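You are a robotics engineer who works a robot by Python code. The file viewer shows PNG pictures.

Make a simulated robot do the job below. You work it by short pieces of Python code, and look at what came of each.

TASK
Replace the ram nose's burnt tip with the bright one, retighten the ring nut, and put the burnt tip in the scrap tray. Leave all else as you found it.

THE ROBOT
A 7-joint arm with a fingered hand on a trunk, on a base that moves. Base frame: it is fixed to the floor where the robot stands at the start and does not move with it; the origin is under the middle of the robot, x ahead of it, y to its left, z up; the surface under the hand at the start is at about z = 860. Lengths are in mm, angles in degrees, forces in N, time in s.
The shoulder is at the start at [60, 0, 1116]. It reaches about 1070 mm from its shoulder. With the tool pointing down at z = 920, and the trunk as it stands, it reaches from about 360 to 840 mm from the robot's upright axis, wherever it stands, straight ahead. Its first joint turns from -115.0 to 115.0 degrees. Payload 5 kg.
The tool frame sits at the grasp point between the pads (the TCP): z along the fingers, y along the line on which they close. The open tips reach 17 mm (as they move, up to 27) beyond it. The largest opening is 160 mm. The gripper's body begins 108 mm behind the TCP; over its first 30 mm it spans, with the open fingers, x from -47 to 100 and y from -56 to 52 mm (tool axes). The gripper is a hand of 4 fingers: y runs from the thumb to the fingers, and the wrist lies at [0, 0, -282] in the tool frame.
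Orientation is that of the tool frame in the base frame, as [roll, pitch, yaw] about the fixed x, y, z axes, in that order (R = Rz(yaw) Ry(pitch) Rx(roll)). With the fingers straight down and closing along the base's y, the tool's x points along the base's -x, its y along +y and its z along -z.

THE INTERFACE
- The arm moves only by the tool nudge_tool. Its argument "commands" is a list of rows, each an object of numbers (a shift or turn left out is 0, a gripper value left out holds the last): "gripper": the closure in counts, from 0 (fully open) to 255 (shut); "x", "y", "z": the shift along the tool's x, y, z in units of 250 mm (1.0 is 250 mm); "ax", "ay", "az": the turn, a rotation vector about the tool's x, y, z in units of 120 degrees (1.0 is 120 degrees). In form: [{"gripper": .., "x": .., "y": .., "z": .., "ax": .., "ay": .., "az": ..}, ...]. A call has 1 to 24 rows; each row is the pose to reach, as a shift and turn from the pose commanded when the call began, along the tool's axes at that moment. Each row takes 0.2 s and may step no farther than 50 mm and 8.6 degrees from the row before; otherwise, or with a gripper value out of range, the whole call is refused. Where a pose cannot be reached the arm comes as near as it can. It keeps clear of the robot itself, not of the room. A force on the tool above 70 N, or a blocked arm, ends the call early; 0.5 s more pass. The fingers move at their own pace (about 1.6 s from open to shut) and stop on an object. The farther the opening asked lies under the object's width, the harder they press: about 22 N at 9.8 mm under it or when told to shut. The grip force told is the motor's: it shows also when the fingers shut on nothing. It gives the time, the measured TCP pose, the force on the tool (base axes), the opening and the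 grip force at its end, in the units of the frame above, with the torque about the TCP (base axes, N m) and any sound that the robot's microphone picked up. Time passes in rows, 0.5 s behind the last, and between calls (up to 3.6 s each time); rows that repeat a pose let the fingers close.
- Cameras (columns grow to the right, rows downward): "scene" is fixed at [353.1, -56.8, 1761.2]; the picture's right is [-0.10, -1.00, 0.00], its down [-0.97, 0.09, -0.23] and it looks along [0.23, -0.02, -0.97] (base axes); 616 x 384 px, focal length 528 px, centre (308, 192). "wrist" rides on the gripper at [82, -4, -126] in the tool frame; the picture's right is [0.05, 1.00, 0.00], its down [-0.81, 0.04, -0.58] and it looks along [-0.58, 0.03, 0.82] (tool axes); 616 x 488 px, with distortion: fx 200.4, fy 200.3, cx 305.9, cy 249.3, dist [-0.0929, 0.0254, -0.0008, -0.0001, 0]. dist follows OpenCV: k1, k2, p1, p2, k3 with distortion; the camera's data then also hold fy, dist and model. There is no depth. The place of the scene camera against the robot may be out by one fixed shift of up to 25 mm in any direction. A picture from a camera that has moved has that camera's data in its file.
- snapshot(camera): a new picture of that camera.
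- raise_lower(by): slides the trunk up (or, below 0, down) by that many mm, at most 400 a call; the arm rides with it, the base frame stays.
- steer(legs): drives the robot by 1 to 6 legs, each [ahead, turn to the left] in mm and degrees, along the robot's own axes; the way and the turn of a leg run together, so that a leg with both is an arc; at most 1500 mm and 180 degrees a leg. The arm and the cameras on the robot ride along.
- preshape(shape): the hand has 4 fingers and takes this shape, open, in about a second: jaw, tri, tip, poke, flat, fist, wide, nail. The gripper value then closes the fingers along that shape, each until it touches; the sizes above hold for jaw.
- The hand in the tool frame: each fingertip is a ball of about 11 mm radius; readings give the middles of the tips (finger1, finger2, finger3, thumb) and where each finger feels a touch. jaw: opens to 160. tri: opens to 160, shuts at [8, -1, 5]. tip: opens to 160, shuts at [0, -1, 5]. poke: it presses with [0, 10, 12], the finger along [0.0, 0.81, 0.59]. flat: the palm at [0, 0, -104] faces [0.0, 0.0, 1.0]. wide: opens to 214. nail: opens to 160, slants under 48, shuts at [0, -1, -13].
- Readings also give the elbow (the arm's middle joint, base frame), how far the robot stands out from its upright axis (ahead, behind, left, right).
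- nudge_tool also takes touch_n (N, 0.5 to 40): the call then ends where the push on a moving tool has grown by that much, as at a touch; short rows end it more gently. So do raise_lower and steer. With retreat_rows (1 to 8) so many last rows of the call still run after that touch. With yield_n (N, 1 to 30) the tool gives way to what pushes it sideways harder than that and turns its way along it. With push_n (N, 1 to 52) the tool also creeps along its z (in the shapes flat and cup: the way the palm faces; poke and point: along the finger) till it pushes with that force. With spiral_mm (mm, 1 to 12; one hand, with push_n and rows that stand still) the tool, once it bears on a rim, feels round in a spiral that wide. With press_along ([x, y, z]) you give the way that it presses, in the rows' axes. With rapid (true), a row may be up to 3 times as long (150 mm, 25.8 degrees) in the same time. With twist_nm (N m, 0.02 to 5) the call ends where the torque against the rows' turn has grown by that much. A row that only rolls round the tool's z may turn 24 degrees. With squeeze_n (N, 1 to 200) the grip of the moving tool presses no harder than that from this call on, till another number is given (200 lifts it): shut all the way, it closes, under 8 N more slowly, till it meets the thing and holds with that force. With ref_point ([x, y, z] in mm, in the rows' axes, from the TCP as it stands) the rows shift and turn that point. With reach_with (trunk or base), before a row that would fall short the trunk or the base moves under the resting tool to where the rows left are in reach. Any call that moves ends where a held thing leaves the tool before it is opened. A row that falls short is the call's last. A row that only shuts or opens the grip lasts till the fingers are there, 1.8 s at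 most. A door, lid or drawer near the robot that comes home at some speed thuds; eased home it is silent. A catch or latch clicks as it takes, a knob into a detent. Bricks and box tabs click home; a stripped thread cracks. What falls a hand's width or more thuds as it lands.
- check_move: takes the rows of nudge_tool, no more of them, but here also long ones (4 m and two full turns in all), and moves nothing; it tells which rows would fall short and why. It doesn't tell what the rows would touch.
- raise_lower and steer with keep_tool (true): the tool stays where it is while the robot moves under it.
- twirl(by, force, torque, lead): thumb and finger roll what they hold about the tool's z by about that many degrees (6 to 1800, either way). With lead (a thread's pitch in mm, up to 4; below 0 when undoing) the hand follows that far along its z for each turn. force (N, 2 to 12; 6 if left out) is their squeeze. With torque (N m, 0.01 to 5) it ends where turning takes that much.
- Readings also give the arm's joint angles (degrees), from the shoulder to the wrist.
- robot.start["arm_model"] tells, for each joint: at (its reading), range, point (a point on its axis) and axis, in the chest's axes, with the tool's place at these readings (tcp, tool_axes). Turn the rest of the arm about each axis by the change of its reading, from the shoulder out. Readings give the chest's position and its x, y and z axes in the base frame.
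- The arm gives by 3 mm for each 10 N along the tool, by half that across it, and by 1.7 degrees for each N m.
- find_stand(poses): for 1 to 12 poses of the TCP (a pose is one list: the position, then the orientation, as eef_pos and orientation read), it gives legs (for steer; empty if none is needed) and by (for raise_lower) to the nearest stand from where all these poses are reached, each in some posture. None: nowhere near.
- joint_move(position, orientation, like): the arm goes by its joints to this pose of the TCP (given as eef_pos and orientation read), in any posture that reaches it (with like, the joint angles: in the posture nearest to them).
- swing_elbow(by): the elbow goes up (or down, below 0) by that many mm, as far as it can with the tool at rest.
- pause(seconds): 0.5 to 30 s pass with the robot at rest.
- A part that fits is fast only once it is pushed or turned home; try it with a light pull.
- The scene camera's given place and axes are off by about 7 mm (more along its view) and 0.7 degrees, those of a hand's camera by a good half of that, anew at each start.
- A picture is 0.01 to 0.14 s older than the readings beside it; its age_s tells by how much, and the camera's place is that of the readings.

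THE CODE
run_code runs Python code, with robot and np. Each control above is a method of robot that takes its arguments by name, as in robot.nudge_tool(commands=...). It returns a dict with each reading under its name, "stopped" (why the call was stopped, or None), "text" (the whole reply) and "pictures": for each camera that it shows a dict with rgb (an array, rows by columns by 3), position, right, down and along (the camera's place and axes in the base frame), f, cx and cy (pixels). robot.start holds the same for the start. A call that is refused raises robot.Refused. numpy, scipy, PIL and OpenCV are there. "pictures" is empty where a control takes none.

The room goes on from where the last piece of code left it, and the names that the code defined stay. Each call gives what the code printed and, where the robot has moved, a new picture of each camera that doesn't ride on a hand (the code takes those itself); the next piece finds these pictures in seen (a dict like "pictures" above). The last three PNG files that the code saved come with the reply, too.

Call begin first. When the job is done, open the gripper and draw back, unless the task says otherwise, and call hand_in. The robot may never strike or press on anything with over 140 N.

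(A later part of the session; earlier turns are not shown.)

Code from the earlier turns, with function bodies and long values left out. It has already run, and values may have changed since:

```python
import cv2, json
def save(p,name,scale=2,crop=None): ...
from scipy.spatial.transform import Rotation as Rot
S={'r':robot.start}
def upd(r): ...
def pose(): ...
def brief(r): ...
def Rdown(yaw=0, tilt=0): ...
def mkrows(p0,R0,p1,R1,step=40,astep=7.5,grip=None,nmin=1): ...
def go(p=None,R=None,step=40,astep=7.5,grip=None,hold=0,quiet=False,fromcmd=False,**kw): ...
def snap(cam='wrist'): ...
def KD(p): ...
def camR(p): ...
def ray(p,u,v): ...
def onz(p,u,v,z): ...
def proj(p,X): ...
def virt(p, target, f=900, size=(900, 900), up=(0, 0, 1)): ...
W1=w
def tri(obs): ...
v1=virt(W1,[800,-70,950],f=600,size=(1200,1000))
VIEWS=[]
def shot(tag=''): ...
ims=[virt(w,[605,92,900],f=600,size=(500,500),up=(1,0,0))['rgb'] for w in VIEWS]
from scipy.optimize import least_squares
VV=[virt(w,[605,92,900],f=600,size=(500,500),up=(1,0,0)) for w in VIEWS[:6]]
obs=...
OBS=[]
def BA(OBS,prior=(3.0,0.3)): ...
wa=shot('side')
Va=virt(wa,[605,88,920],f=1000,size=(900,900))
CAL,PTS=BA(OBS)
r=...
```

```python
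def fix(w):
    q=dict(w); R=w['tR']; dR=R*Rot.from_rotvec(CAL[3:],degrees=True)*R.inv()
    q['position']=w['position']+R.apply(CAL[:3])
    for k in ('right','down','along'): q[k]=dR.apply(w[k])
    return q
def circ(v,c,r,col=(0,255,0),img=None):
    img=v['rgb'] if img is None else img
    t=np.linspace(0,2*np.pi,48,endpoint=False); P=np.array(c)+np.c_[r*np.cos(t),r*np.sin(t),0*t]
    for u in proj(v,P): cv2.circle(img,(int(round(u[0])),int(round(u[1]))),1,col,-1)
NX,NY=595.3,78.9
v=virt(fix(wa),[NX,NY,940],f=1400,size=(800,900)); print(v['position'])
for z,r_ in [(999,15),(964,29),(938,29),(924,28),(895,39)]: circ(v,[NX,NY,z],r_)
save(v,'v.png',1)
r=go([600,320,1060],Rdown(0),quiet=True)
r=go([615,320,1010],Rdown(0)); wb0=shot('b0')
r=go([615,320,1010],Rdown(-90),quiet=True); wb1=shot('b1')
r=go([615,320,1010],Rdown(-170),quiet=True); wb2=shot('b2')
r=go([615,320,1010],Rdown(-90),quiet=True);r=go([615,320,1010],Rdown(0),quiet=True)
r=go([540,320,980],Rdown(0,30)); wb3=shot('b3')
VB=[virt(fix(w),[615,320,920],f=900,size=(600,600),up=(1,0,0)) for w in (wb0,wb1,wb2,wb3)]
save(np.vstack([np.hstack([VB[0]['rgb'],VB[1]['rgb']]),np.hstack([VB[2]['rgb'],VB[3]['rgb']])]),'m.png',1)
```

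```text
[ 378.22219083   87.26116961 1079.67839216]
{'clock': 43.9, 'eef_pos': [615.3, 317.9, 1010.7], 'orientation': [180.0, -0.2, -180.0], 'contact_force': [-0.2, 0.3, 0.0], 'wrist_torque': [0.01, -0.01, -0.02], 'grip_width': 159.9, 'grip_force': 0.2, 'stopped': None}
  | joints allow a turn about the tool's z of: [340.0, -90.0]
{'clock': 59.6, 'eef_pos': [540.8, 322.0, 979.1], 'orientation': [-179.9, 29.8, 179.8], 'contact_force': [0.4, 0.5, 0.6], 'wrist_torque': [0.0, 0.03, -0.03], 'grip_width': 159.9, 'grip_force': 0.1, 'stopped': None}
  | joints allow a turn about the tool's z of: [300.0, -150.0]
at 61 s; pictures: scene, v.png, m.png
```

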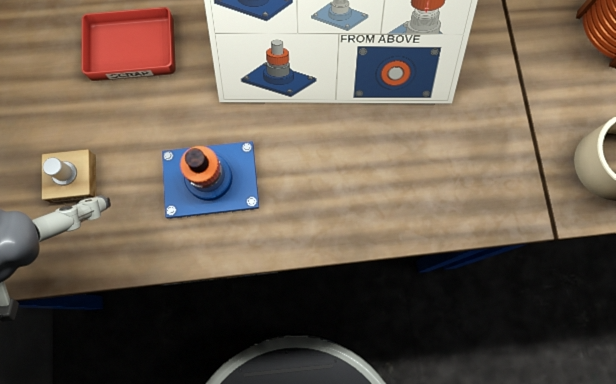

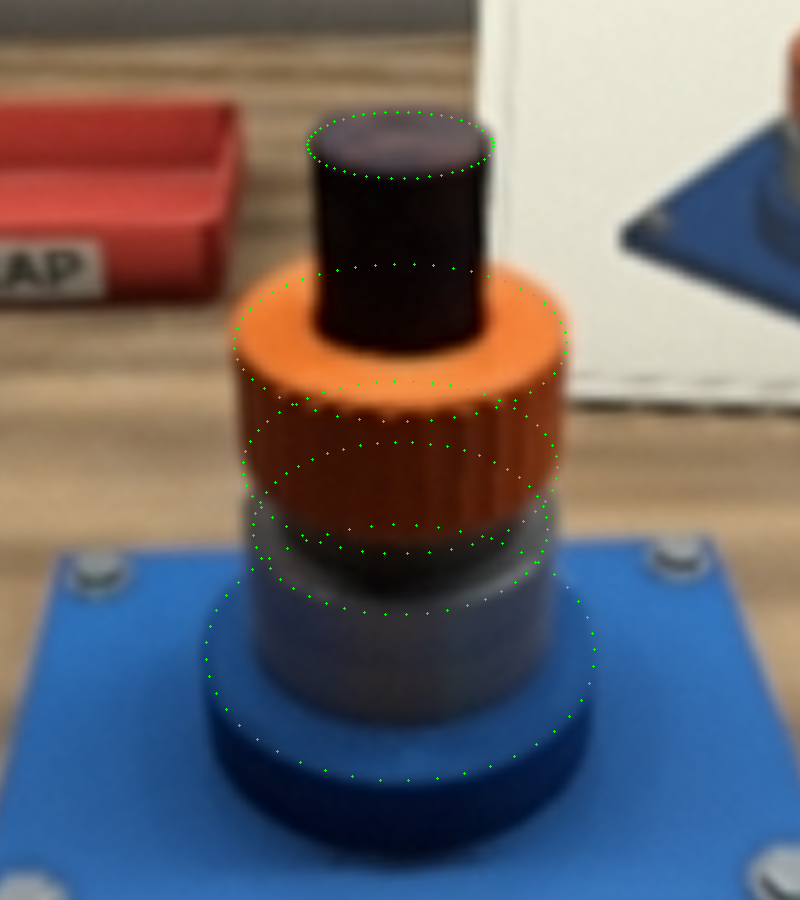

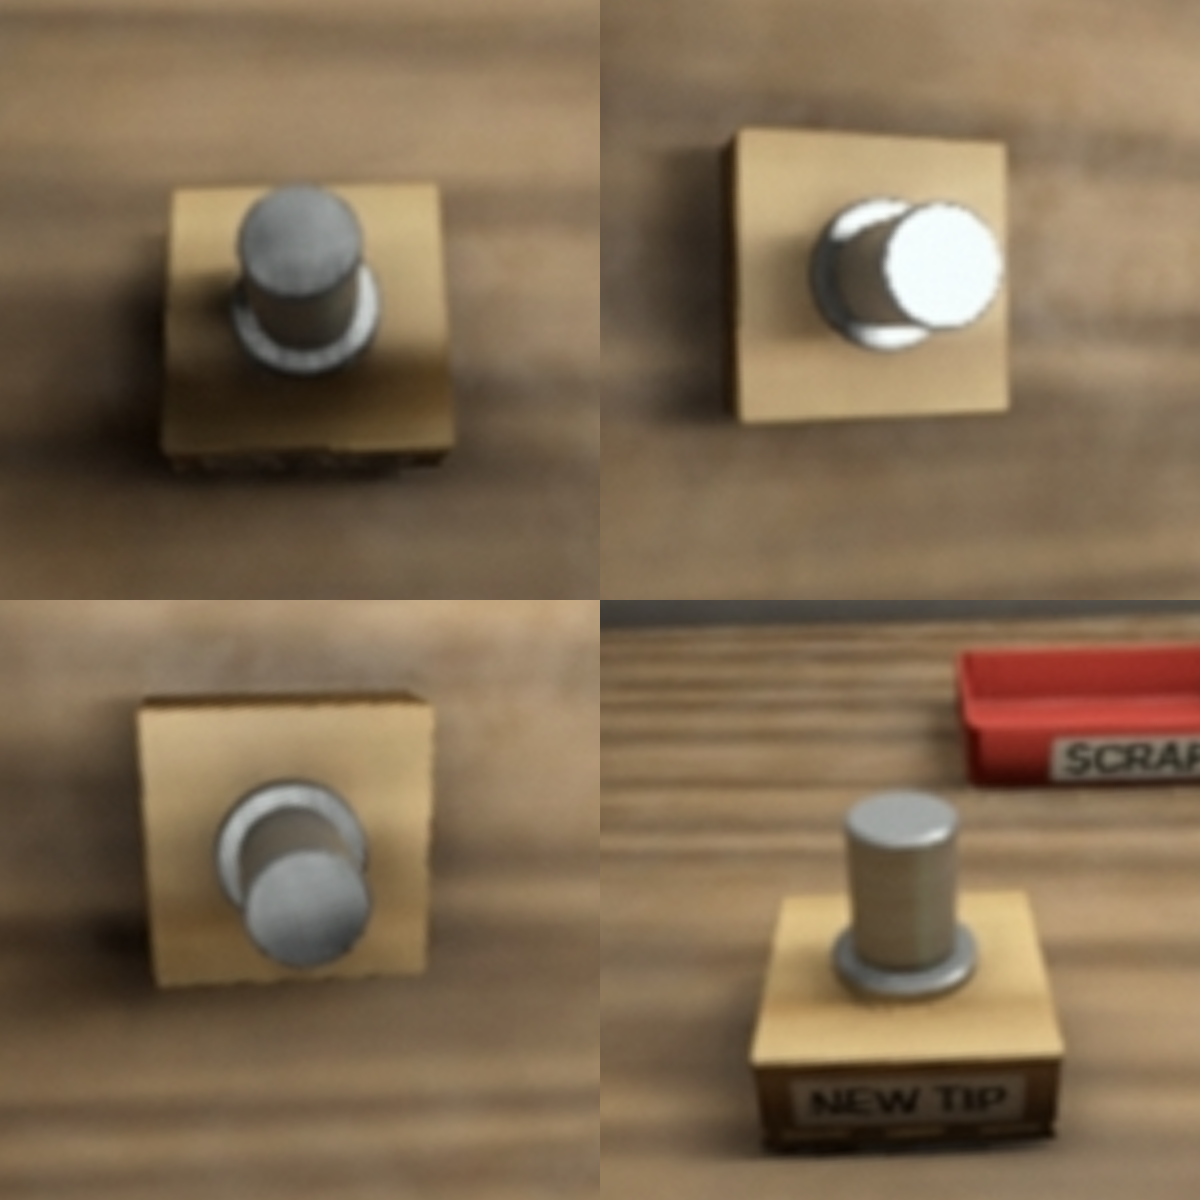

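```python
def T(lst): 
    X,e=tri([(VB[i],u%600,v%600) for i,u,v in lst]); return X.round(1),e
print('top',T([(0,299,240),(1,944,265),(2,307,909),(3,902,819)]))
print('flange',T([(0,306,304),(1,888,274),(2,292,852),(3,905,954)]))
print('TL',T([(0,173,190),(1,739,128),(2,139,711),(3,784,898)]))
print('TR',T([(0,437,184),(1,1005,144),(2,433,705),(3,1025,892)]))
print('BL',T([(0,162,452),(1,741,422),(2,158,986),(3,752,1061)]))
print('BR',T([(0,455,445),(1,1008,409),(2,426,970),(3,1063,1056)]))
BT=T([(0,299,240),(1,944,265),(2,307,909),(3,902,819)])[0]
v=virt(fix(wb3),[BT[0],BT[1],910],f=1600,size=(900,900))
for z,r_ in [(BT[2],15),(BT[2]-41,20),(BT[2]-45,20)]: circ(v,[BT[0],BT[1],z],r_)
save(v,'v.png',1)
for u,vv in [(762,1150),(1055,1140)]:
    for z in (860,862,865): print(z,onz(VB[3],u%600,vv%600,z).round(1))
Vaf=virt(fix(wa),[605,88,920],f=1000,size=(900,900))
for z in (862,):
    print('tray bottom front',onz(Va,25,298,z),onz(Va,355,298,z))
```

```text
top (array([621.5, 319.1, 942.3]), [0.4, 2.2, 1.7, 1.1])
flange (array([621.8, 318.6, 898.6]), [0.4, 2.7, 1.5, 1.1])
TL (array([660.4, 358.7, 894.4]), [0.4, 2.0, 1.3, 0.8])
TR (array([661. , 279.8, 894.3]), [0.2, 2.4, 1.8, 0.9])
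BL (array([581.4, 357.9, 894.7]), [0.2, 2.0, 1.3, 0.7])
BR (array([582.5, 278.8, 893.7]), [0.6, 2.2, 0.9, 1.2])
860 [582.9 359.6 860. ]
862 [581.  359.1 862. ]
865 [578.2 358.5 865. ]
860 [584.5 278.9 860. ]
862 [582.6 279.3 862. ]
865 [579.8 279.9 865. ]
tray bottom front [818.81907913 293.99374345 862.        ] [818.2573044 133.4666141 862.       ]
at 61 s; pictures: v.png
```

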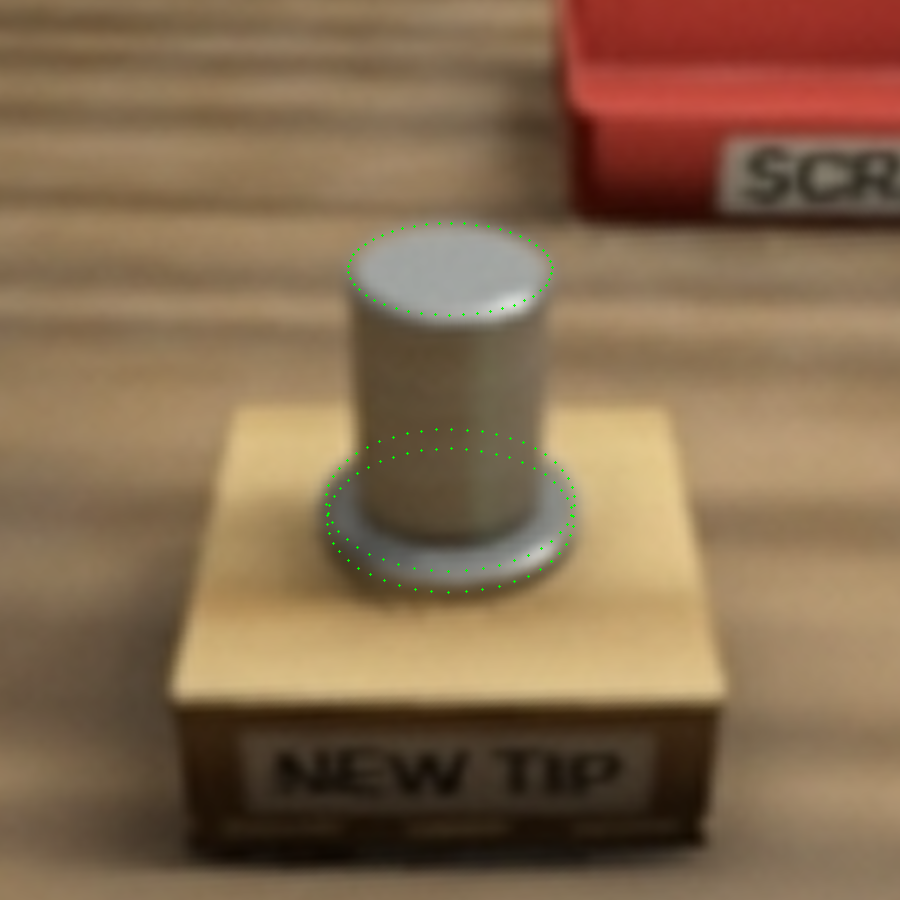

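```python
r=go([560,250,1080],Rdown(0),quiet=True)
def grip(g,n=1,**kw):
    r=upd(robot.nudge_tool(commands=[dict(gripper=g)]*n,**kw)); return r
for sh in ('jaw','tri','tip'):
    r=upd(robot.preshape(shape=sh)); print(sh,r['grip_width'],r['fingertips'])
    for g in (80,120,160,205,255):
        r=grip(g,3); print('  ',g,r['grip_width'],r['fingertips'])
    r=grip(0,2)
print(r['text'])
```

```text
jaw 159.9 [[29.6, 89.8, 6.4], [-0.2, 89.5, 6.8], [-30.0, 90.1, 5.7], [0.2, -92.5, 3.4]]
   80 107.9 [[30.2, 65.2, 5.9], [-0.6, 65.2, 6.1], [-30.5, 65.8, 5.5], [-0.6, -67.3, 3.9]]
   120 84.0 [[29.8, 52.2, 6.5], [-0.1, 53.2, 6.2], [-29.5, 53.4, 6.3], [0.0, -54.9, 3.6]]
   160 59.5 [[30.6, 40.3, 5.3], [-0.7, 40.6, 6.4], [-30.2, 39.9, 6.4], [0.5, -41.1, 3.2]]
   205 30.0 [[30.1, 26.1, 7.0], [0.2, 26.6, 6.7], [-30.3, 26.2, 7.0], [-0.1, -28.2, 3.8]]
   255 0.0 [[29.4, -1.6, 1.3], [-0.2, 11.1, 7.4], [-29.8, -1.8, 1.6], [-1.0, -7.0, 1.7]]
tri 159.1 [[29.2, 90.4, 6.4], [-1.3, 90.9, 6.2], [-30.6, 120.4, -12.0], [-0.4, -92.8, 4.1]]
   80 109.8 [[30.2, 64.4, 6.0], [0.0, 65.0, 7.6], [-29.0, 116.7, -6.8], [0.1, -66.7, 5.0]]
   120 83.9 [[30.0, 51.7, 6.0], [0.0, 53.7, 5.9], [-29.6, 122.7, -13.0], [0.6, -55.4, 3.0]]
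   160 58.6 [[29.5, 40.0, 5.9], [-0.4, 40.2, 5.4], [-29.6, 125.4, -14.6], [-0.1, -41.8, 4.0]]
   205 32.0 [[30.4, 25.7, 5.5], [0.4, 26.2, 6.9], [-29.6, 125.4, -14.6], [-0.5, -28.9, 4.0]]
   255 0.4 [[29.2, -7.8, -0.4], [-0.4, 9.7, 7.3], [-30.5, 115.7, -8.7], [0.0, -8.0, 2.8]]
tip 159.9 [[30.3, 122.2, -12.5], [0.3, 90.6, 6.1], [-30.1, 123.7, -15.3], [-0.2, -92.9, 4.3]]
   80 107.5 [[29.8, 124.4, -15.3], [-0.4, 65.7, 7.1], [-29.8, 124.5, -14.5], [0.0, -67.3, 4.6]]
   120 84.3 [[30.0, 124.4, -15.3], [-0.1, 51.9, 7.3], [-29.8, 124.4, -15.4], [0.4, -55.1, 3.5]]
   160 59.6 [[29.9, 123.4, -12.4], [-0.1, 39.8, 6.1], [-30.4, 122.9, -13.5], [-0.1, -41.7, 4.4]]
   205 33.4 [[30.6, 115.6, -7.4], [0.2, 25.7, 6.2], [-30.6, 124.3, -14.1], [0.5, -27.7, 4.5]]
   255 0.0 [[29.3, 108.2, -1.6], [0.0, 6.6, 5.9], [-30.5, 111.4, -3.0], [-0.4, -9.4, 3.0]]
clock: 97.7
eef_pos: [560.7, 248.3, 1079.2]
orientation: [179.9, 0.5, -179.8]
contact_force: [0.7, 0.9, 0.2]
mean force: [-0.15, -0.06, 0.14]
wrist_torque: [0.02, 0.02, -0.03]
grip_width: 158.9
grip_force: 0.1
shape: tip
fingertips: [[30.0, 124.7, -15.5], [0.3, 90.7, 5.8], [-29.8, 123.8, -13.9], [-0.4, -92.2, 4.1]]
joint angles: [-51.6, 23.6, -33.0, 89.9, -10.4, 82.9, -97.9]
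elbow: [193.9, 128.7, 1458.0]
joints allow a turn about the tool's z of: [360.0, -80.0]
trunk travel left (down, up): [-725.0, 265.0]
robot x, y, heading: [-0.7, -1.9, 0.3]
stands out: [610.0, 302.0, 388.0, 345.0]
chest position: [0.1, -0.2, 1115.3]
chest axes: [[1.0, 0.0, -0.0001], [0.0, 1.0, -0.0002], [0.0001, 0.0002, 1.0]]
at 98 s; pictures: scene
```

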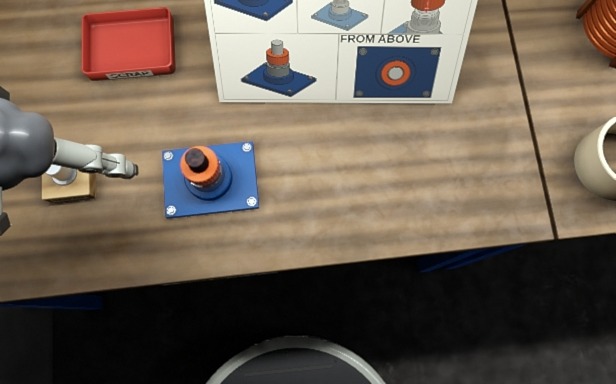

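```python
r=upd(robot.preshape(shape='jaw')); r=grip(100,2)
def yaw_now():
    R=pose()[1]; x=R.apply([-1,0,0]); return np.degrees(np.arctan2(x[1],x[0]))
def roll(d,rate=20,dz=0,grip=None,hold=0,quiet=True,**kw):
    # d: base yaw change (ccw from above positive); dz: rise in mm
    n=int(np.ceil(abs(d)/rate)); rows=[]
    for i in range(1,n+1):
        row=dict(az=float(-d*i/n/120))
        if dz: row['z']=float(-dz*i/n/250)
        if grip is not None: row['gripper']=grip
        rows.append(row)
    rows+=[rows[-1]]*hold
    r=upd(robot.nudge_tool(commands=rows,**kw))
    if not quiet: brief(r)
    return r
def settle(p,R,tol=0.5,n=3,**kw):
    for i in range(n):
        p0,R0=pose(); e=np.linalg.norm(p0-p); a=(R0.inv()*R).magnitude()*57.3
        if e<tol and a<0.35: break
        r=go(p,R,quiet=True,hold=1,**kw)
        if r['stopped']: brief(r); break
    return S['r']
go([NX,NY,1050],Rdown(0),quiet=True)
roll(-180); print(S['r']['joint angles'])
settle([NX,NY,1030],Rdown(-180)); brief(S['r'])
r=go([NX,NY,958],Rdown(-180),step=20,touch_n=5)
r=settle([NX,NY,958],Rdown(-180)); brief(r); print(r['fingertips'])
w=shot('nut0'); save(w,'w.png',2)
```

```text
[-61.1, 48.3, -82.6, 95.3, 18.6, 97.4, 33.1]
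{'clock': 107.3, 'eef_pos': [595.6, 79.1, 1029.4], 'orientation': [179.9, -0.1, 0.0], 'contact_force': [0.8, 0.4, -0.4], 'wrist_torque': [0.01, 0.0, 0.01], 'grip_width': 96.8, 'grip_force': 0.0, 'stopped': None}
  | joints allow a turn about the tool's z of: [200.0, -250.0]
{'clock': 110.6, 'eef_pos': [594.1, 77.7, 959.2], 'orientation': [179.9, 0.0, 0.0], 'contact_force': [0.5, -0.4, -0.4], 'wrist_torque': [-0.01, -0.01, 0.0], 'grip_width': 96.8, 'grip_force': 0.0, 'stopped': None}
  | joints allow a turn about the tool's z of: [200.0, -250.0]
{'clock': 112.4, 'eef_pos': [594.6, 78.6, 957.1], 'orientation': [-179.6, -0.1, 0.1], 'contact_force': [-0.1, 0.2, -0.4], 'wrist_torque': [0.04, 0.01, 0.0], 'grip_width': 96.8, 'grip_force': 0.1, 'stopped': None}
  | joints allow a turn about the tool's z of: [200.0, -250.0]
[[29.6, 58.9, 6.2], [0.3, 59.0, 5.7], [-29.6, 58.7, 6.8], [0.3, -62.2, 3.6]]
at 113 s; pictures: scene, w.png
```

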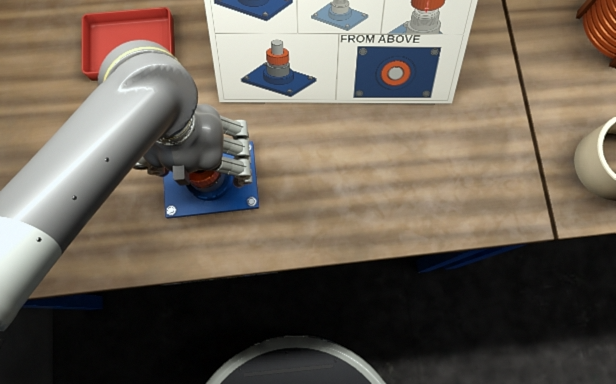

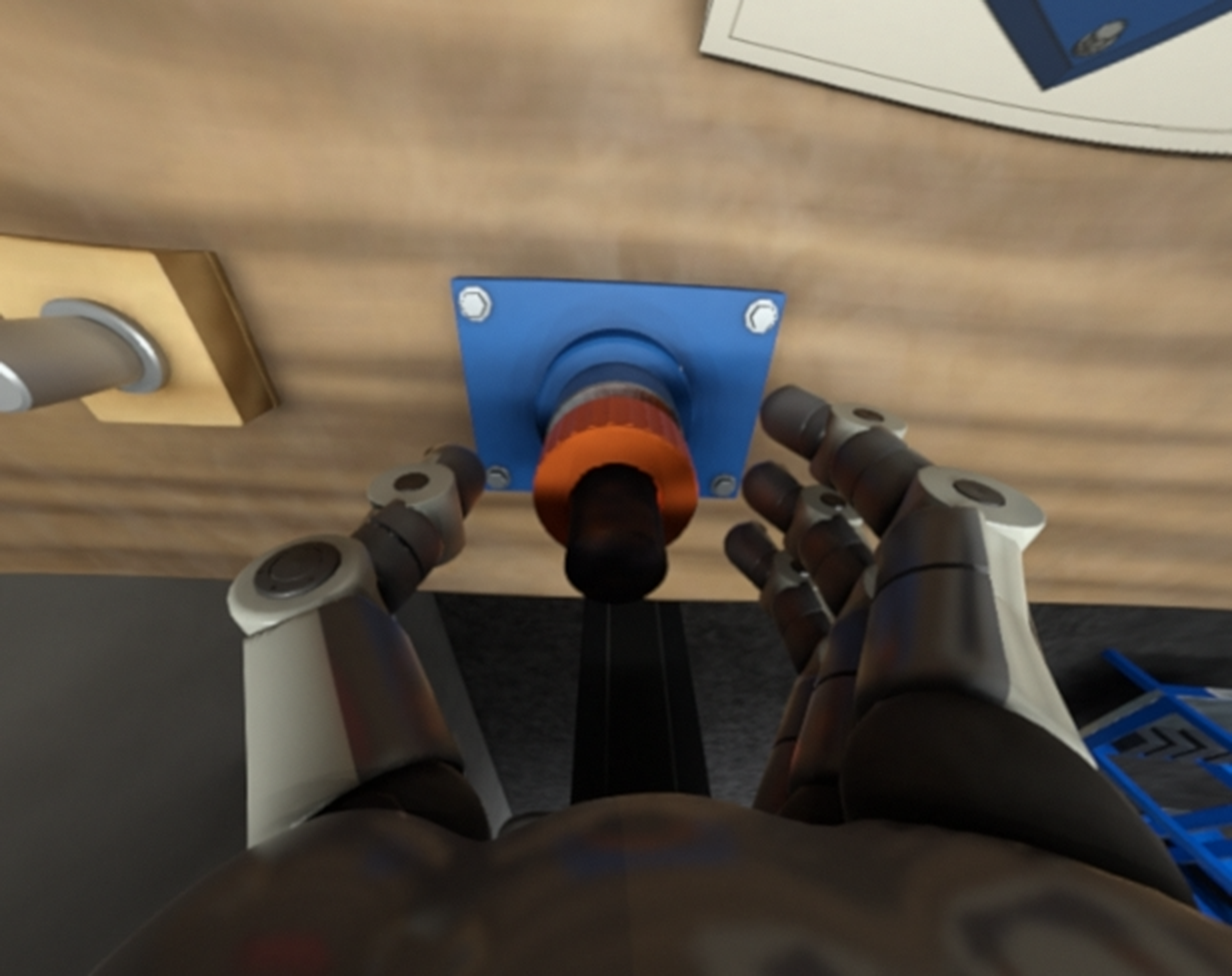

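```python
r=grip(255,3); print(r['text'])
r=upd(robot.pause(seconds=1)); print(r['text'])
w=shot('nut1'); save(w,'w.png',2)
```

```text
clock: 116.1
eef_pos: [594.5, 78.3, 956.9]
orientation: [-179.7, 0.0, -0.1]
contact_force: [-1.6, -0.6, 0.0]
mean force: [-0.02, -0.12, 0.14]
wrist_torque: [-0.02, -0.01, -0.01]
grip_width: 45.6
grip_force: 0.1
shape: jaw
fingertips: [[29.2, 22.3, 6.7], [-0.2, 37.6, 6.8], [-30.5, 22.0, 7.0], [-0.6, -41.8, 4.1]]
touch: [[23.3, 17.0, 7.0], -, [-22.2, 16.8, 7.1], [-1.1, -30.2, 3.8]]
joint angles: [-59.6, 54.9, -77.4, 101.8, 31.6, 86.9, 31.5]
elbow: [256.3, 257.5, 1332.6]
joints allow a turn about the tool's z of: [200.0, -250.0]
trunk travel left (down, up): [-725.0, 265.0]
robot x, y, heading: [-0.7, -1.9, 0.3]
stands out: [701.0, 302.0, 347.0, 345.0]
chest position: [0.0, 0.6, 1116.7]
chest axes: [[1.0, -0.0001, 0.0], [0.0001, 1.0, 0.0], [0.0, 0.0, 1.0]]
clock: 117.1
eef_pos: [595.1, 78.7, 956.1]
orientation: [-179.8, 0.1, -0.2]
contact_force: [-0.6, -1.0, 0.0]
mean force: [0.02, -1.4, 0.26]
wrist_torque: [-0.03, 0.08, -0.04]
grip_width: 41.9
grip_force: 21.6
shape: jaw
fingertips: [[30.1, 19.5, 5.2], [0.1, 36.4, 6.8], [-30.0, 20.3, 5.9], [0.2, -39.6, 4.1]]
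touch: [[23.7, 14.7, 5.5], [-0.4, 28.1, 5.7], [-24.3, 14.7, 5.7], [-0.3, -30.1, 4.5]]
joint angles: [-59.6, 55.0, -77.4, 101.7, 31.5, 87.0, 31.6]
elbow: [256.3, 257.5, 1332.6]
trunk travel left (down, up): [-725.0, 265.0]
robot x, y, heading: [-0.7, -1.9, 0.3]
stands out: [702.0, 302.0, 347.0, 345.0]
chest position: [0.1, 0.7, 1116.7]
chest axes: [[1.0, 0.0, -0.0001], [0.0, 1.0, -0.0001], [0.0001, 0.0001, 1.0]]
at 118 s; pictures: scene, w.png
```

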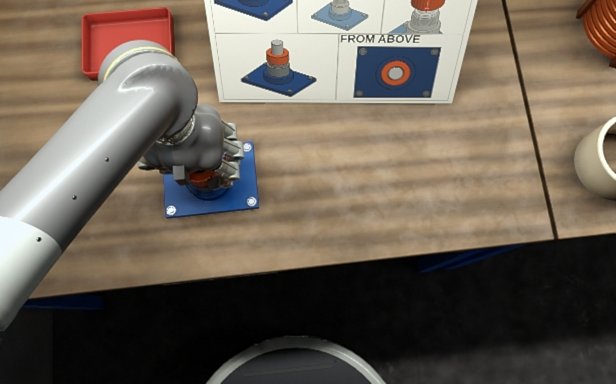

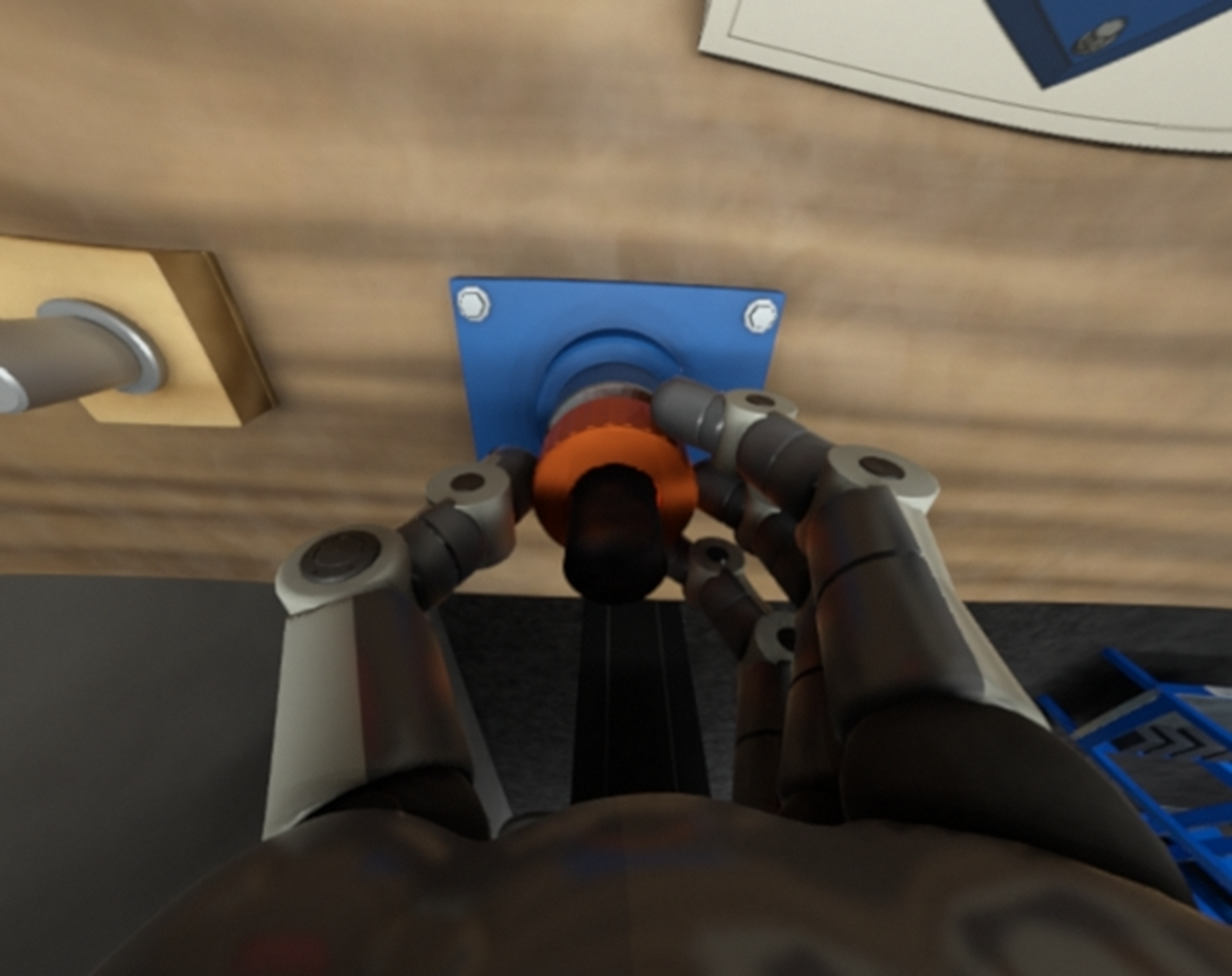

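```python
def line(r):
    print(r['clock'],r['eef_pos'],'yaw %.1f'%yaw_now(),'F',r.get('mean force',r['contact_force']),'T',r['wrist_torque'],'w',r['grip_width'],r['grip_force'],r['stopped'],[l for l in r['text'].split('\n') if any(s in l.lower() for s in ('sound','heard','click','crack','thud','slip','reach'))])
for i in range(8):
    r=roll(3,rate=1.5,hold=2,twist_nm=1.5); line(r)
    if r['stopped'] or abs(r['wrist_torque'][2])>1.5: break
print(r['fingertips'],r.get('touch'))
```

```text
119.0 [595.2, 78.7, 956.3] yaw -177.2 F [-0.15, -0.52, 0.55] T [-0.01, 0.0, -0.08] w 41.3 21.9 None []
119.9 [595.2, 78.8, 956.4] yaw -174.2 F [-1.75, -0.65, 0.17] T [-0.08, -0.02, -0.06] w 40.8 22.4 None []
120.8 [595.3, 78.7, 956.2] yaw -171.1 F [-1.46, -0.93, -0.46] T [-0.1, -0.02, -0.07] w 41.0 22.0 None []
121.7 [595.3, 78.8, 956.2] yaw -167.7 F [-0.39, -0.83, 0.23] T [-0.02, 0.01, -0.06] w 41.0 22.3 None []
122.6 [595.3, 78.9, 956.4] yaw -165.0 F [-0.14, -1.53, -0.05] T [-0.08, 0.0, -0.08] w 41.0 22.7 None []
123.5 [595.3, 79.0, 956.1] yaw -162.1 F [-0.44, -0.73, -0.43] T [0.01, 0.01, -0.03] w 41.4 21.5 None []
124.4 [595.3, 79.0, 956.2] yaw -158.9 F [-0.14, -1.0, 0.1] T [0.03, 0.0, -0.06] w 41.4 22.4 None []
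125.3 [595.3, 79.0, 956.3] yaw -155.9 F [0.61, -0.83, 0.17] T [-0.03, 0.01, -0.02] w 41.4 22.4 None []
[[30.1, 19.5, 5.2], [0.4, 35.5, 6.0], [-30.0, 20.3, 5.9], [0.2, -39.6, 4.1]] [[23.9, 16.0, 6.0], [-0.2, 28.5, 5.4], [-23.9, 14.4, 5.6], [0.5, -29.1, 3.9]]
at 125 s; pictures: scene
```

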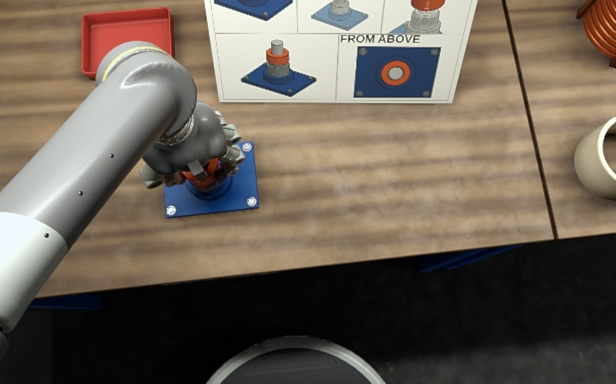

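```python
TOT=24
for i in range(6):
    r=roll(30,rate=10,hold=3,twist_nm=1.0); line(r); TOT+=30
    if r['stopped'] or abs(r['contact_force'][2])>12: break
print(r['fingertips'],r.get('touch'),r['joint angles'])
w=shot('nut2'); save(w,'w.png',2)
```

```text
126.6 [595.8, 78.3, 956.1] yaw -126.0 F [-0.61, -0.07, 0.05] T [0.0, -0.01, 0.0] w 41.4 22.2 None []
127.9 [595.9, 78.5, 956.3] yaw -96.1 F [-0.32, 1.84, -0.01] T [0.0, -0.01, -0.05] w 41.3 22.0 None []
129.2 [595.2, 80.8, 956.9] yaw -65.8 F [-0.55, 0.15, 0.3] T [0.03, -0.01, 0.02] w 41.2 21.8 None []
130.5 [594.9, 80.8, 957.0] yaw -36.0 F [0.03, 2.32, 0.79] T [0.04, -0.01, 0.0] w 41.2 21.9 None []
131.8 [594.9, 78.8, 956.8] yaw -5.8 F [0.45, 3.3, 2.1] T [0.03, 0.03, -0.06] w 41.2 22.2 None []
133.1 [594.9, 78.7, 957.0] yaw 24.0 F [-1.91, 3.59, 0.68] T [0.04, 0.04, -0.04] w 41.2 21.4 None []
[[30.6, 19.5, 6.2], [0.4, 35.5, 6.0], [-30.0, 20.3, 5.9], [0.4, -37.7, 2.7]] [[24.6, 15.5, 7.3], [0.0, 29.6, 5.5], [-23.8, 15.8, 6.5], [-0.4, -28.7, 3.1]] [-29.0, 28.2, -26.3, 101.5, -1.6, 63.1, -134.9]
at 134 s; pictures: scene, w.png
```

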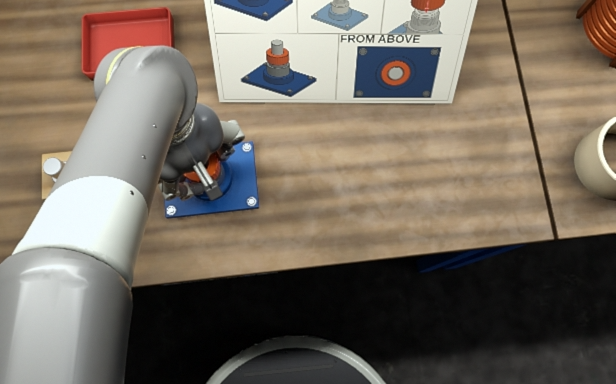

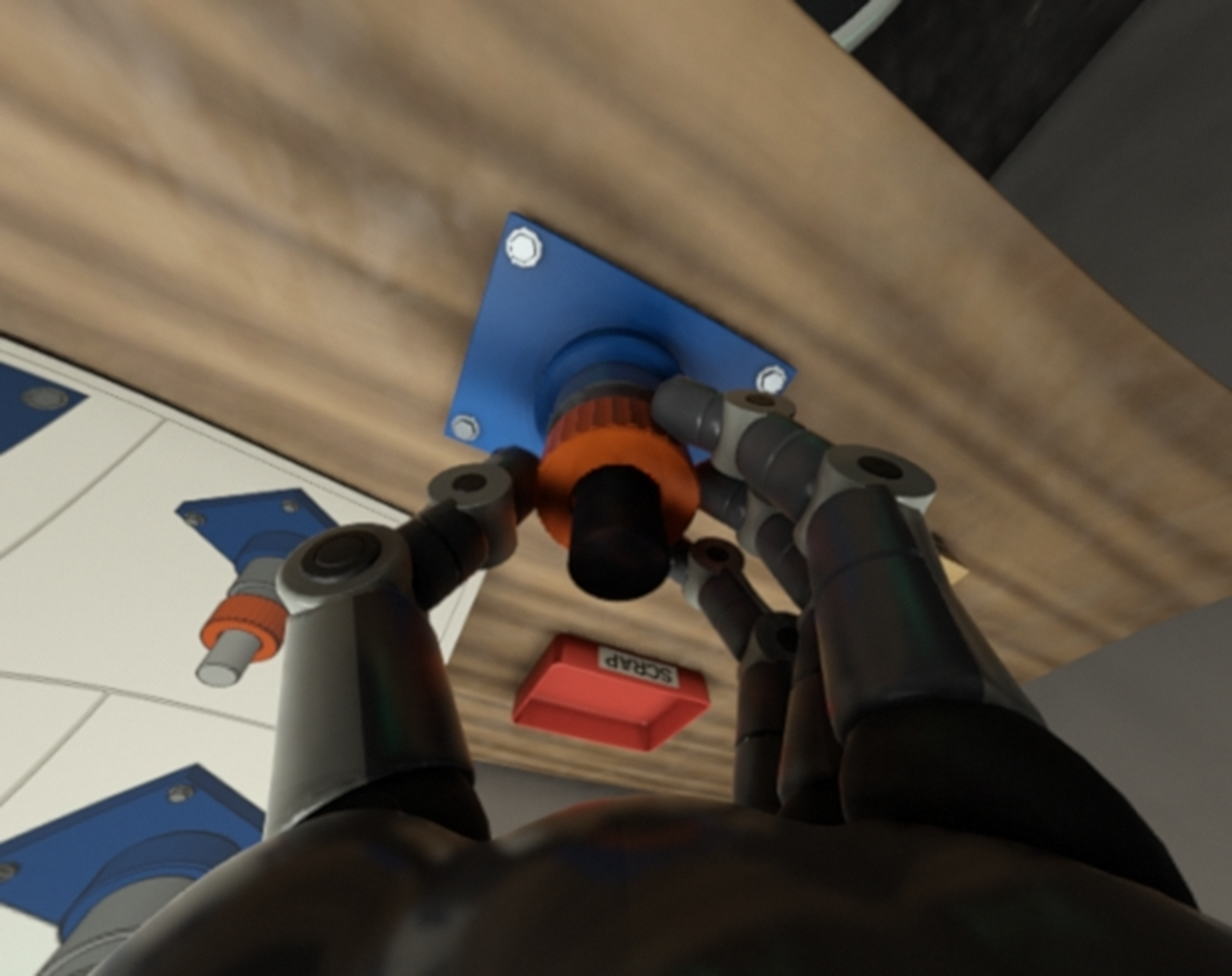

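```python
def shift(d,n=1,hold=3,grip=None,**kw):
    R=pose()[1]; t=R.inv().apply(d); rows=[]
    for i in range(1,n+1):
        row=dict(x=float(t[0]*i/n/250),y=float(t[1]*i/n/250),z=float(t[2]*i/n/250))
        if grip is not None: row['gripper']=grip
        rows.append(row)
    rows+=[rows[-1]]*hold
    return upd(robot.nudge_tool(commands=rows,**kw))
for i in range(3):
    r=shift([0,0,1.2]); line(r)
    if r['mean force'][2]<-4: break
```

```text
135.0 [594.8, 78.7, 957.2] yaw 24.0 F [-0.09, 3.45, -2.24] T [0.07, 0.05, -0.04] w 41.2 21.9 None []
135.9 [594.8, 78.7, 957.3] yaw 24.0 F [0.75, 3.44, -4.32] T [0.06, 0.05, 0.0] w 41.2 22.4 None []
at 136 s; pictures: scene
```

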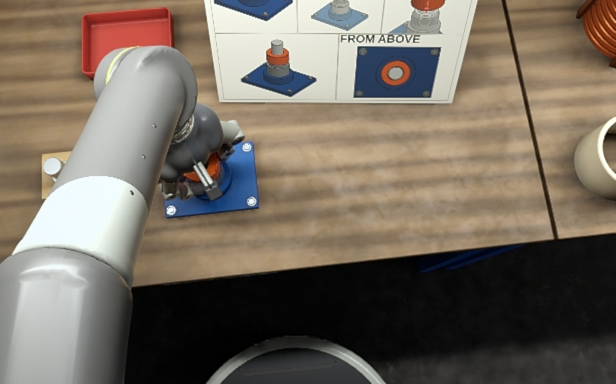

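```python
r=shift([0,0,-2]); line(r)
def regrip(z,back=-200):
    r=grip(110,4); 
    r=roll(back,rate=20,hold=1)
    y=yaw_now()
    r=settle([NX,NY,z],Rdown(y),n=2)
    r=grip(255,3); r=upd(robot.pause(seconds=1.0)); line(r)
    return r
def unscrew(n=5,d=40,pitch=2.0):
    global TOT
    r=shift([0,0,1.0]); line(r)
    for i in range(n):
        r=roll(d,rate=10,dz=pitch*d/360,hold=3,twist_nm=1.0); TOT+=d; print(TOT,end=' '); line(r)
        if r['stopped'] or abs(r['contact_force'][2])>12: break
    return r
regrip(958.5); unscrew()
```

```text
136.8 [594.8, 78.7, 957.1] yaw 24.0 F [-0.22, 3.47, -0.07] T [0.03, 0.03, -0.05] w 41.2 21.9 None []
145.9 [594.6, 78.6, 958.3] yaw -176.1 F [-0.25, -0.23, 0.21] T [-0.05, -0.03, -0.02] w 42.4 22.2 None []
146.7 [594.7, 78.6, 958.4] yaw -176.1 F [-0.7, -0.21, -0.17] T [-0.03, -0.01, 0.0] w 42.4 21.4 None []
244 148.2 [595.1, 78.4, 958.7] yaw -135.6 F [-3.63, -0.63, 0.21] T [-0.01, -0.08, -0.01] w 42.0 21.9 None []
284 149.7 [595.1, 78.7, 958.6] yaw -95.9 F [-0.97, -0.62, -2.01] T [0.04, -0.11, -0.02] w 42.0 22.3 None []
324 151.2 [595.3, 79.0, 958.8] yaw -56.1 F [1.94, -1.07, -0.04] T [0.11, -0.06, -0.05] w 41.7 22.3 None []
364 152.7 [594.5, 79.4, 959.2] yaw -15.9 F [-0.39, -0.43, -0.01] T [0.14, -0.03, -0.01] w 41.6 21.5 None []
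404 154.2 [594.1, 79.6, 959.4] yaw 23.9 F [2.41, -0.21, -0.43] T [0.15, 0.06, 0.0] w 41.6 22.6 None []
at 154 s; pictures: scene
```

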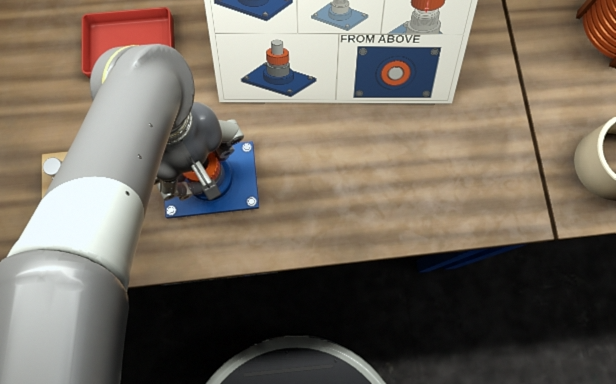

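```python
def pulltest(maxn=5):
    up=0
    for i in range(maxn):
        r=shift([0,0,1.2]); up+=1.2; line(r)
        if r['mean force'][2]<-4:
            r=shift([0,0,-min(up,2.0)]); return True
    return False
held=pulltest(); print('held',held)
if held:
    regrip(959.5); unscrew(); held=pulltest(); print('held',held)
w=shot('nut3'); save(w,'w.png',2)
```

```text
155.2 [594.1, 79.6, 959.6] yaw 23.9 F [0.47, -0.23, -0.88] T [0.14, 0.03, -0.03] w 41.6 22.0 None []
156.1 [594.4, 79.9, 959.4] yaw 23.9 F [-0.48, -0.77, -6.53] T [0.15, 0.09, 0.06] w 41.6 21.5 None []
held True
166.4 [594.0, 80.1, 958.2] yaw -175.8 F [0.19, 0.15, 0.14] T [-0.04, 0.05, 0.02] w 41.7 21.8 None []
167.8 [594.1, 80.1, 958.6] yaw -175.8 F [-0.63, 0.11, -0.23] T [-0.08, 0.02, -0.03] w 41.7 22.0 None []
444 169.3 [594.9, 78.4, 959.0] yaw -135.7 F [-1.72, -0.72, -3.28] T [-0.06, -0.04, -0.02] w 41.3 22.1 None []
484 170.8 [595.1, 78.1, 959.1] yaw -95.7 F [-1.07, -2.2, -0.29] T [0.01, -0.01, -0.05] w 41.3 22.1 None []
524 172.3 [594.6, 78.4, 958.8] yaw -55.9 F [-1.08, -2.43, -0.44] T [0.0, -0.01, -0.04] w 41.3 21.6 None []
564 173.8 [594.9, 78.6, 959.1] yaw -16.2 F [2.08, -1.24, -0.81] T [0.01, 0.03, -0.04] w 41.2 22.3 None []
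604 175.3 [595.2, 80.5, 959.3] yaw 24.2 F [2.04, -1.71, -0.52] T [0.04, 0.02, -0.05] w 41.2 22.9 None []
176.2 [595.2, 80.5, 959.4] yaw 24.2 F [2.53, -1.45, -2.64] T [-0.03, 0.04, -0.03] w 41.2 22.1 None []
177.1 [595.2, 80.6, 959.6] yaw 24.2 F [2.44, -1.7, -4.73] T [0.01, 0.08, -0.05] w 41.2 21.9 None []
held True
at 179 s; pictures: scene, w.png
```

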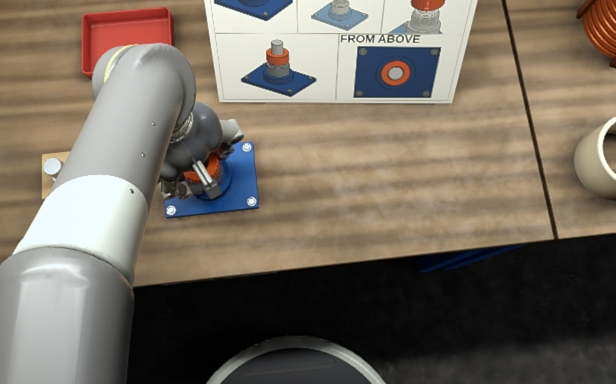

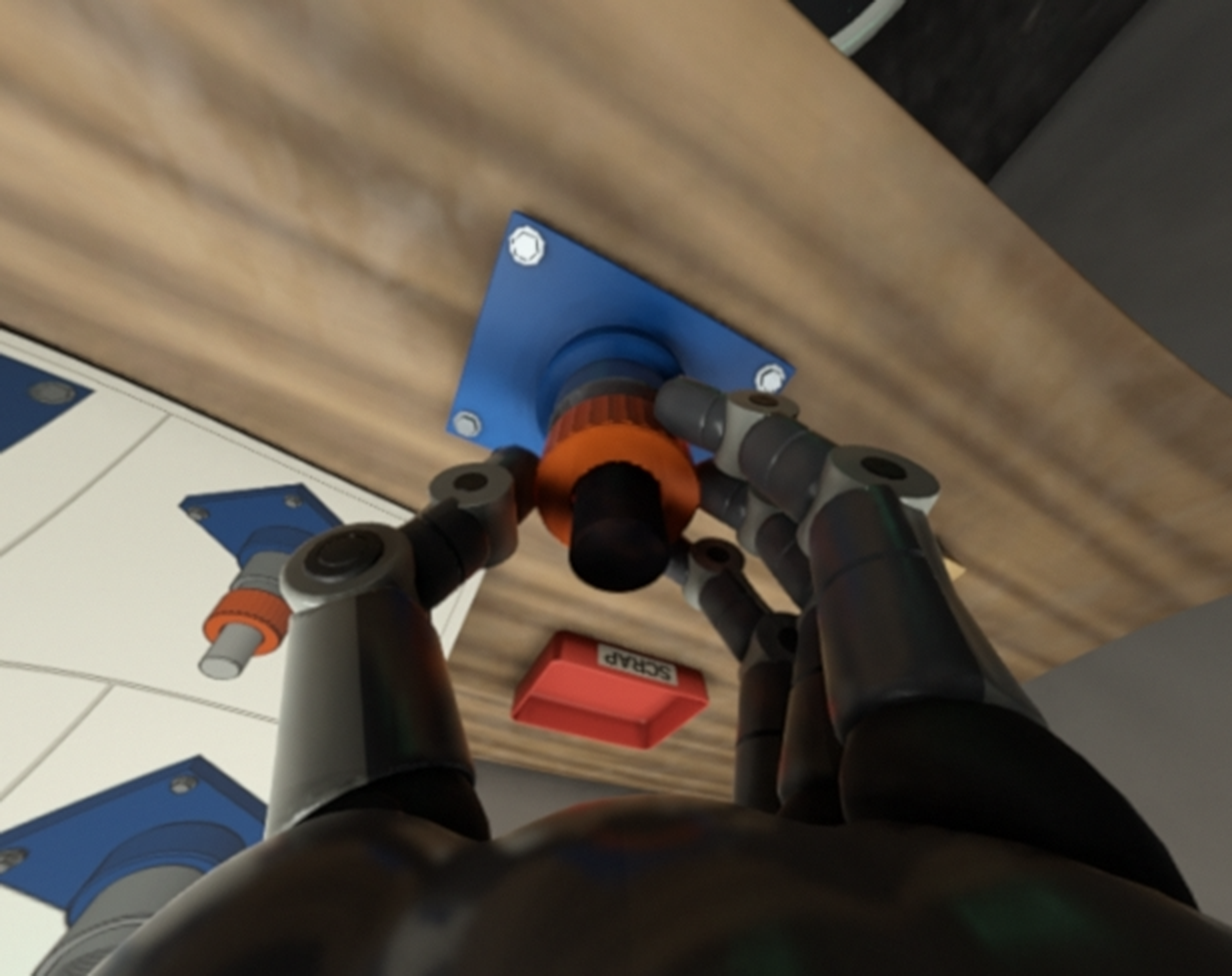

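```python
for k in range(3):
    z=956.5+2.0*TOT/360
    regrip(z); r=unscrew()
    if r['stopped']: break
    held=pulltest(); print('held',held)
    if not held: break
w=shot('nut4'); save(w,'w.png',2)
```

```text
189.9 [595.5, 79.1, 959.4] yaw -176.2 F [-0.14, -1.28, 0.19] T [-0.07, 0.04, 0.04] w 41.5 22.3 None []
190.7 [595.5, 78.9, 959.7] yaw -176.1 F [-0.08, 0.88, -3.87] T [-0.06, 0.03, 0.04] w 41.1 22.4 None []
644 192.2 [596.3, 79.1, 960.2] yaw -136.2 F [-0.62, 0.27, -0.82] T [-0.1, 0.03, -0.06] w 41.3 21.8 None []
684 193.7 [596.7, 79.2, 960.0] yaw -95.9 F [2.53, 2.43, -0.33] T [0.0, -0.12, -0.07] w 40.9 22.1 None []
724 195.2 [594.9, 79.5, 960.0] yaw -56.1 F [-0.51, 3.34, 0.13] T [0.02, -0.09, -0.05] w 40.9 21.9 None []
764 196.7 [594.7, 80.0, 961.0] yaw -16.0 F [-3.08, 4.36, 0.0] T [0.14, -0.06, -0.01] w 41.2 21.9 None []
804 198.4 [594.3, 79.5, 961.2] yaw 24.0 F [-2.33, 3.09, -0.12] T [0.09, 0.0, 0.0] w 41.1 21.9 None []
199.3 [594.7, 78.6, 960.7] yaw 24.0 F [-1.92, 3.63, -1.99] T [0.06, 0.0, -0.01] w 41.1 22.2 None []
200.2 [594.7, 78.7, 960.8] yaw 24.0 F [-1.85, 2.51, -3.85] T [0.1, -0.03, -0.01] w 41.1 22.3 None []
201.1 [594.7, 78.6, 960.9] yaw 24.0 F [-1.33, 3.89, -6.19] T [0.1, -0.07, -0.01] w 40.9 21.8 None []
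held True
211.8 [596.3, 77.6, 960.7] yaw -176.3 F [0.02, -0.82, 0.08] T [-0.04, -0.01, 0.09] w 42.4 21.9 None []
212.6 [596.3, 77.6, 960.7] yaw -176.3 F [-0.32, -0.16, -0.18] T [-0.05, 0.02, 0.07] w 42.4 21.4 None []
844 214.1 [597.1, 80.0, 961.9] yaw -136.2 F [-0.23, 2.31, -2.58] T [-0.03, -0.02, -0.05] w 42.4 21.9 None []
884 215.6 [595.9, 79.5, 960.6] yaw -96.1 F [2.36, 3.46, -2.73] T [-0.03, -0.02, -0.06] w 42.1 21.2 None []
924 217.1 [594.6, 80.7, 962.1] yaw -56.3 F [-0.33, 4.51, -2.0] T [0.01, 0.0, -0.04] w 42.1 22.1 None []
964 218.6 [593.6, 79.1, 961.5] yaw -16.3 F [-3.33, 2.95, -2.58] T [0.06, -0.04, -0.06] w 41.9 21.8 None []
1004 220.1 [594.8, 78.4, 961.2] yaw 23.8 F [-2.8, 2.72, 0.06] T [0.02, 0.01, -0.02] w 42.0 22.0 None []
221.0 [594.8, 78.3, 961.4] yaw 23.7 F [-2.6, 2.81, -2.02] T [0.07, -0.04, 0.02] w 42.0 22.1 None []
221.9 [594.9, 78.4, 961.5] yaw 23.8 F [-2.62, 1.64, -4.76] T [0.03, -0.02, -0.03] w 42.0 22.9 None []
held True
232.5 [595.7, 79.1, 962.1] yaw -176.3 F [0.24, -0.77, 0.13] T [-0.03, -0.01, 0.08] w 42.5 21.4 None []
233.3 [595.7, 79.1, 962.1] yaw -176.3 F [-0.1, -0.51, -0.92] T [-0.07, 0.03, 0.04] w 42.4 21.9 None []
1044 234.8 [595.9, 79.2, 962.5] yaw -136.6 F [1.16, -0.07, -0.68] T [-0.08, -0.08, 0.0] w 41.9 22.6 None []
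1084 236.3 [593.8, 79.5, 963.4] yaw -96.3 F [3.02, -0.09, 0.1] T [0.04, -0.18, -0.04] w 41.0 21.9 None []
1124 237.8 [593.8, 79.5, 963.6] yaw -56.3 F [0.06, 2.23, -0.27] T [0.15, -0.06, -0.02] w 41.0 21.7 None []
1164 239.3 [593.6, 79.5, 963.8] yaw -16.3 F [2.24, 1.68, -0.06] T [0.15, -0.02, -0.04] w 41.0 22.2 None []
1204 240.8 [594.6, 78.7, 964.3] yaw 23.8 F [1.13, 3.05, 0.1] T [0.16, 0.14, -0.03] w 41.0 22.2 None []
241.7 [594.7, 78.8, 964.4] yaw 23.6 F [-0.46, 1.25, -1.89] T [0.18, 0.13, 0.0] w 41.3 21.9 None []
242.6 [594.6, 78.8, 964.6] yaw 23.6 F [-0.71, 2.07, -5.38] T [0.19, 0.09, -0.01] w 41.3 22.3 None []
held True
at 245 s; pictures: scene, w.png
```

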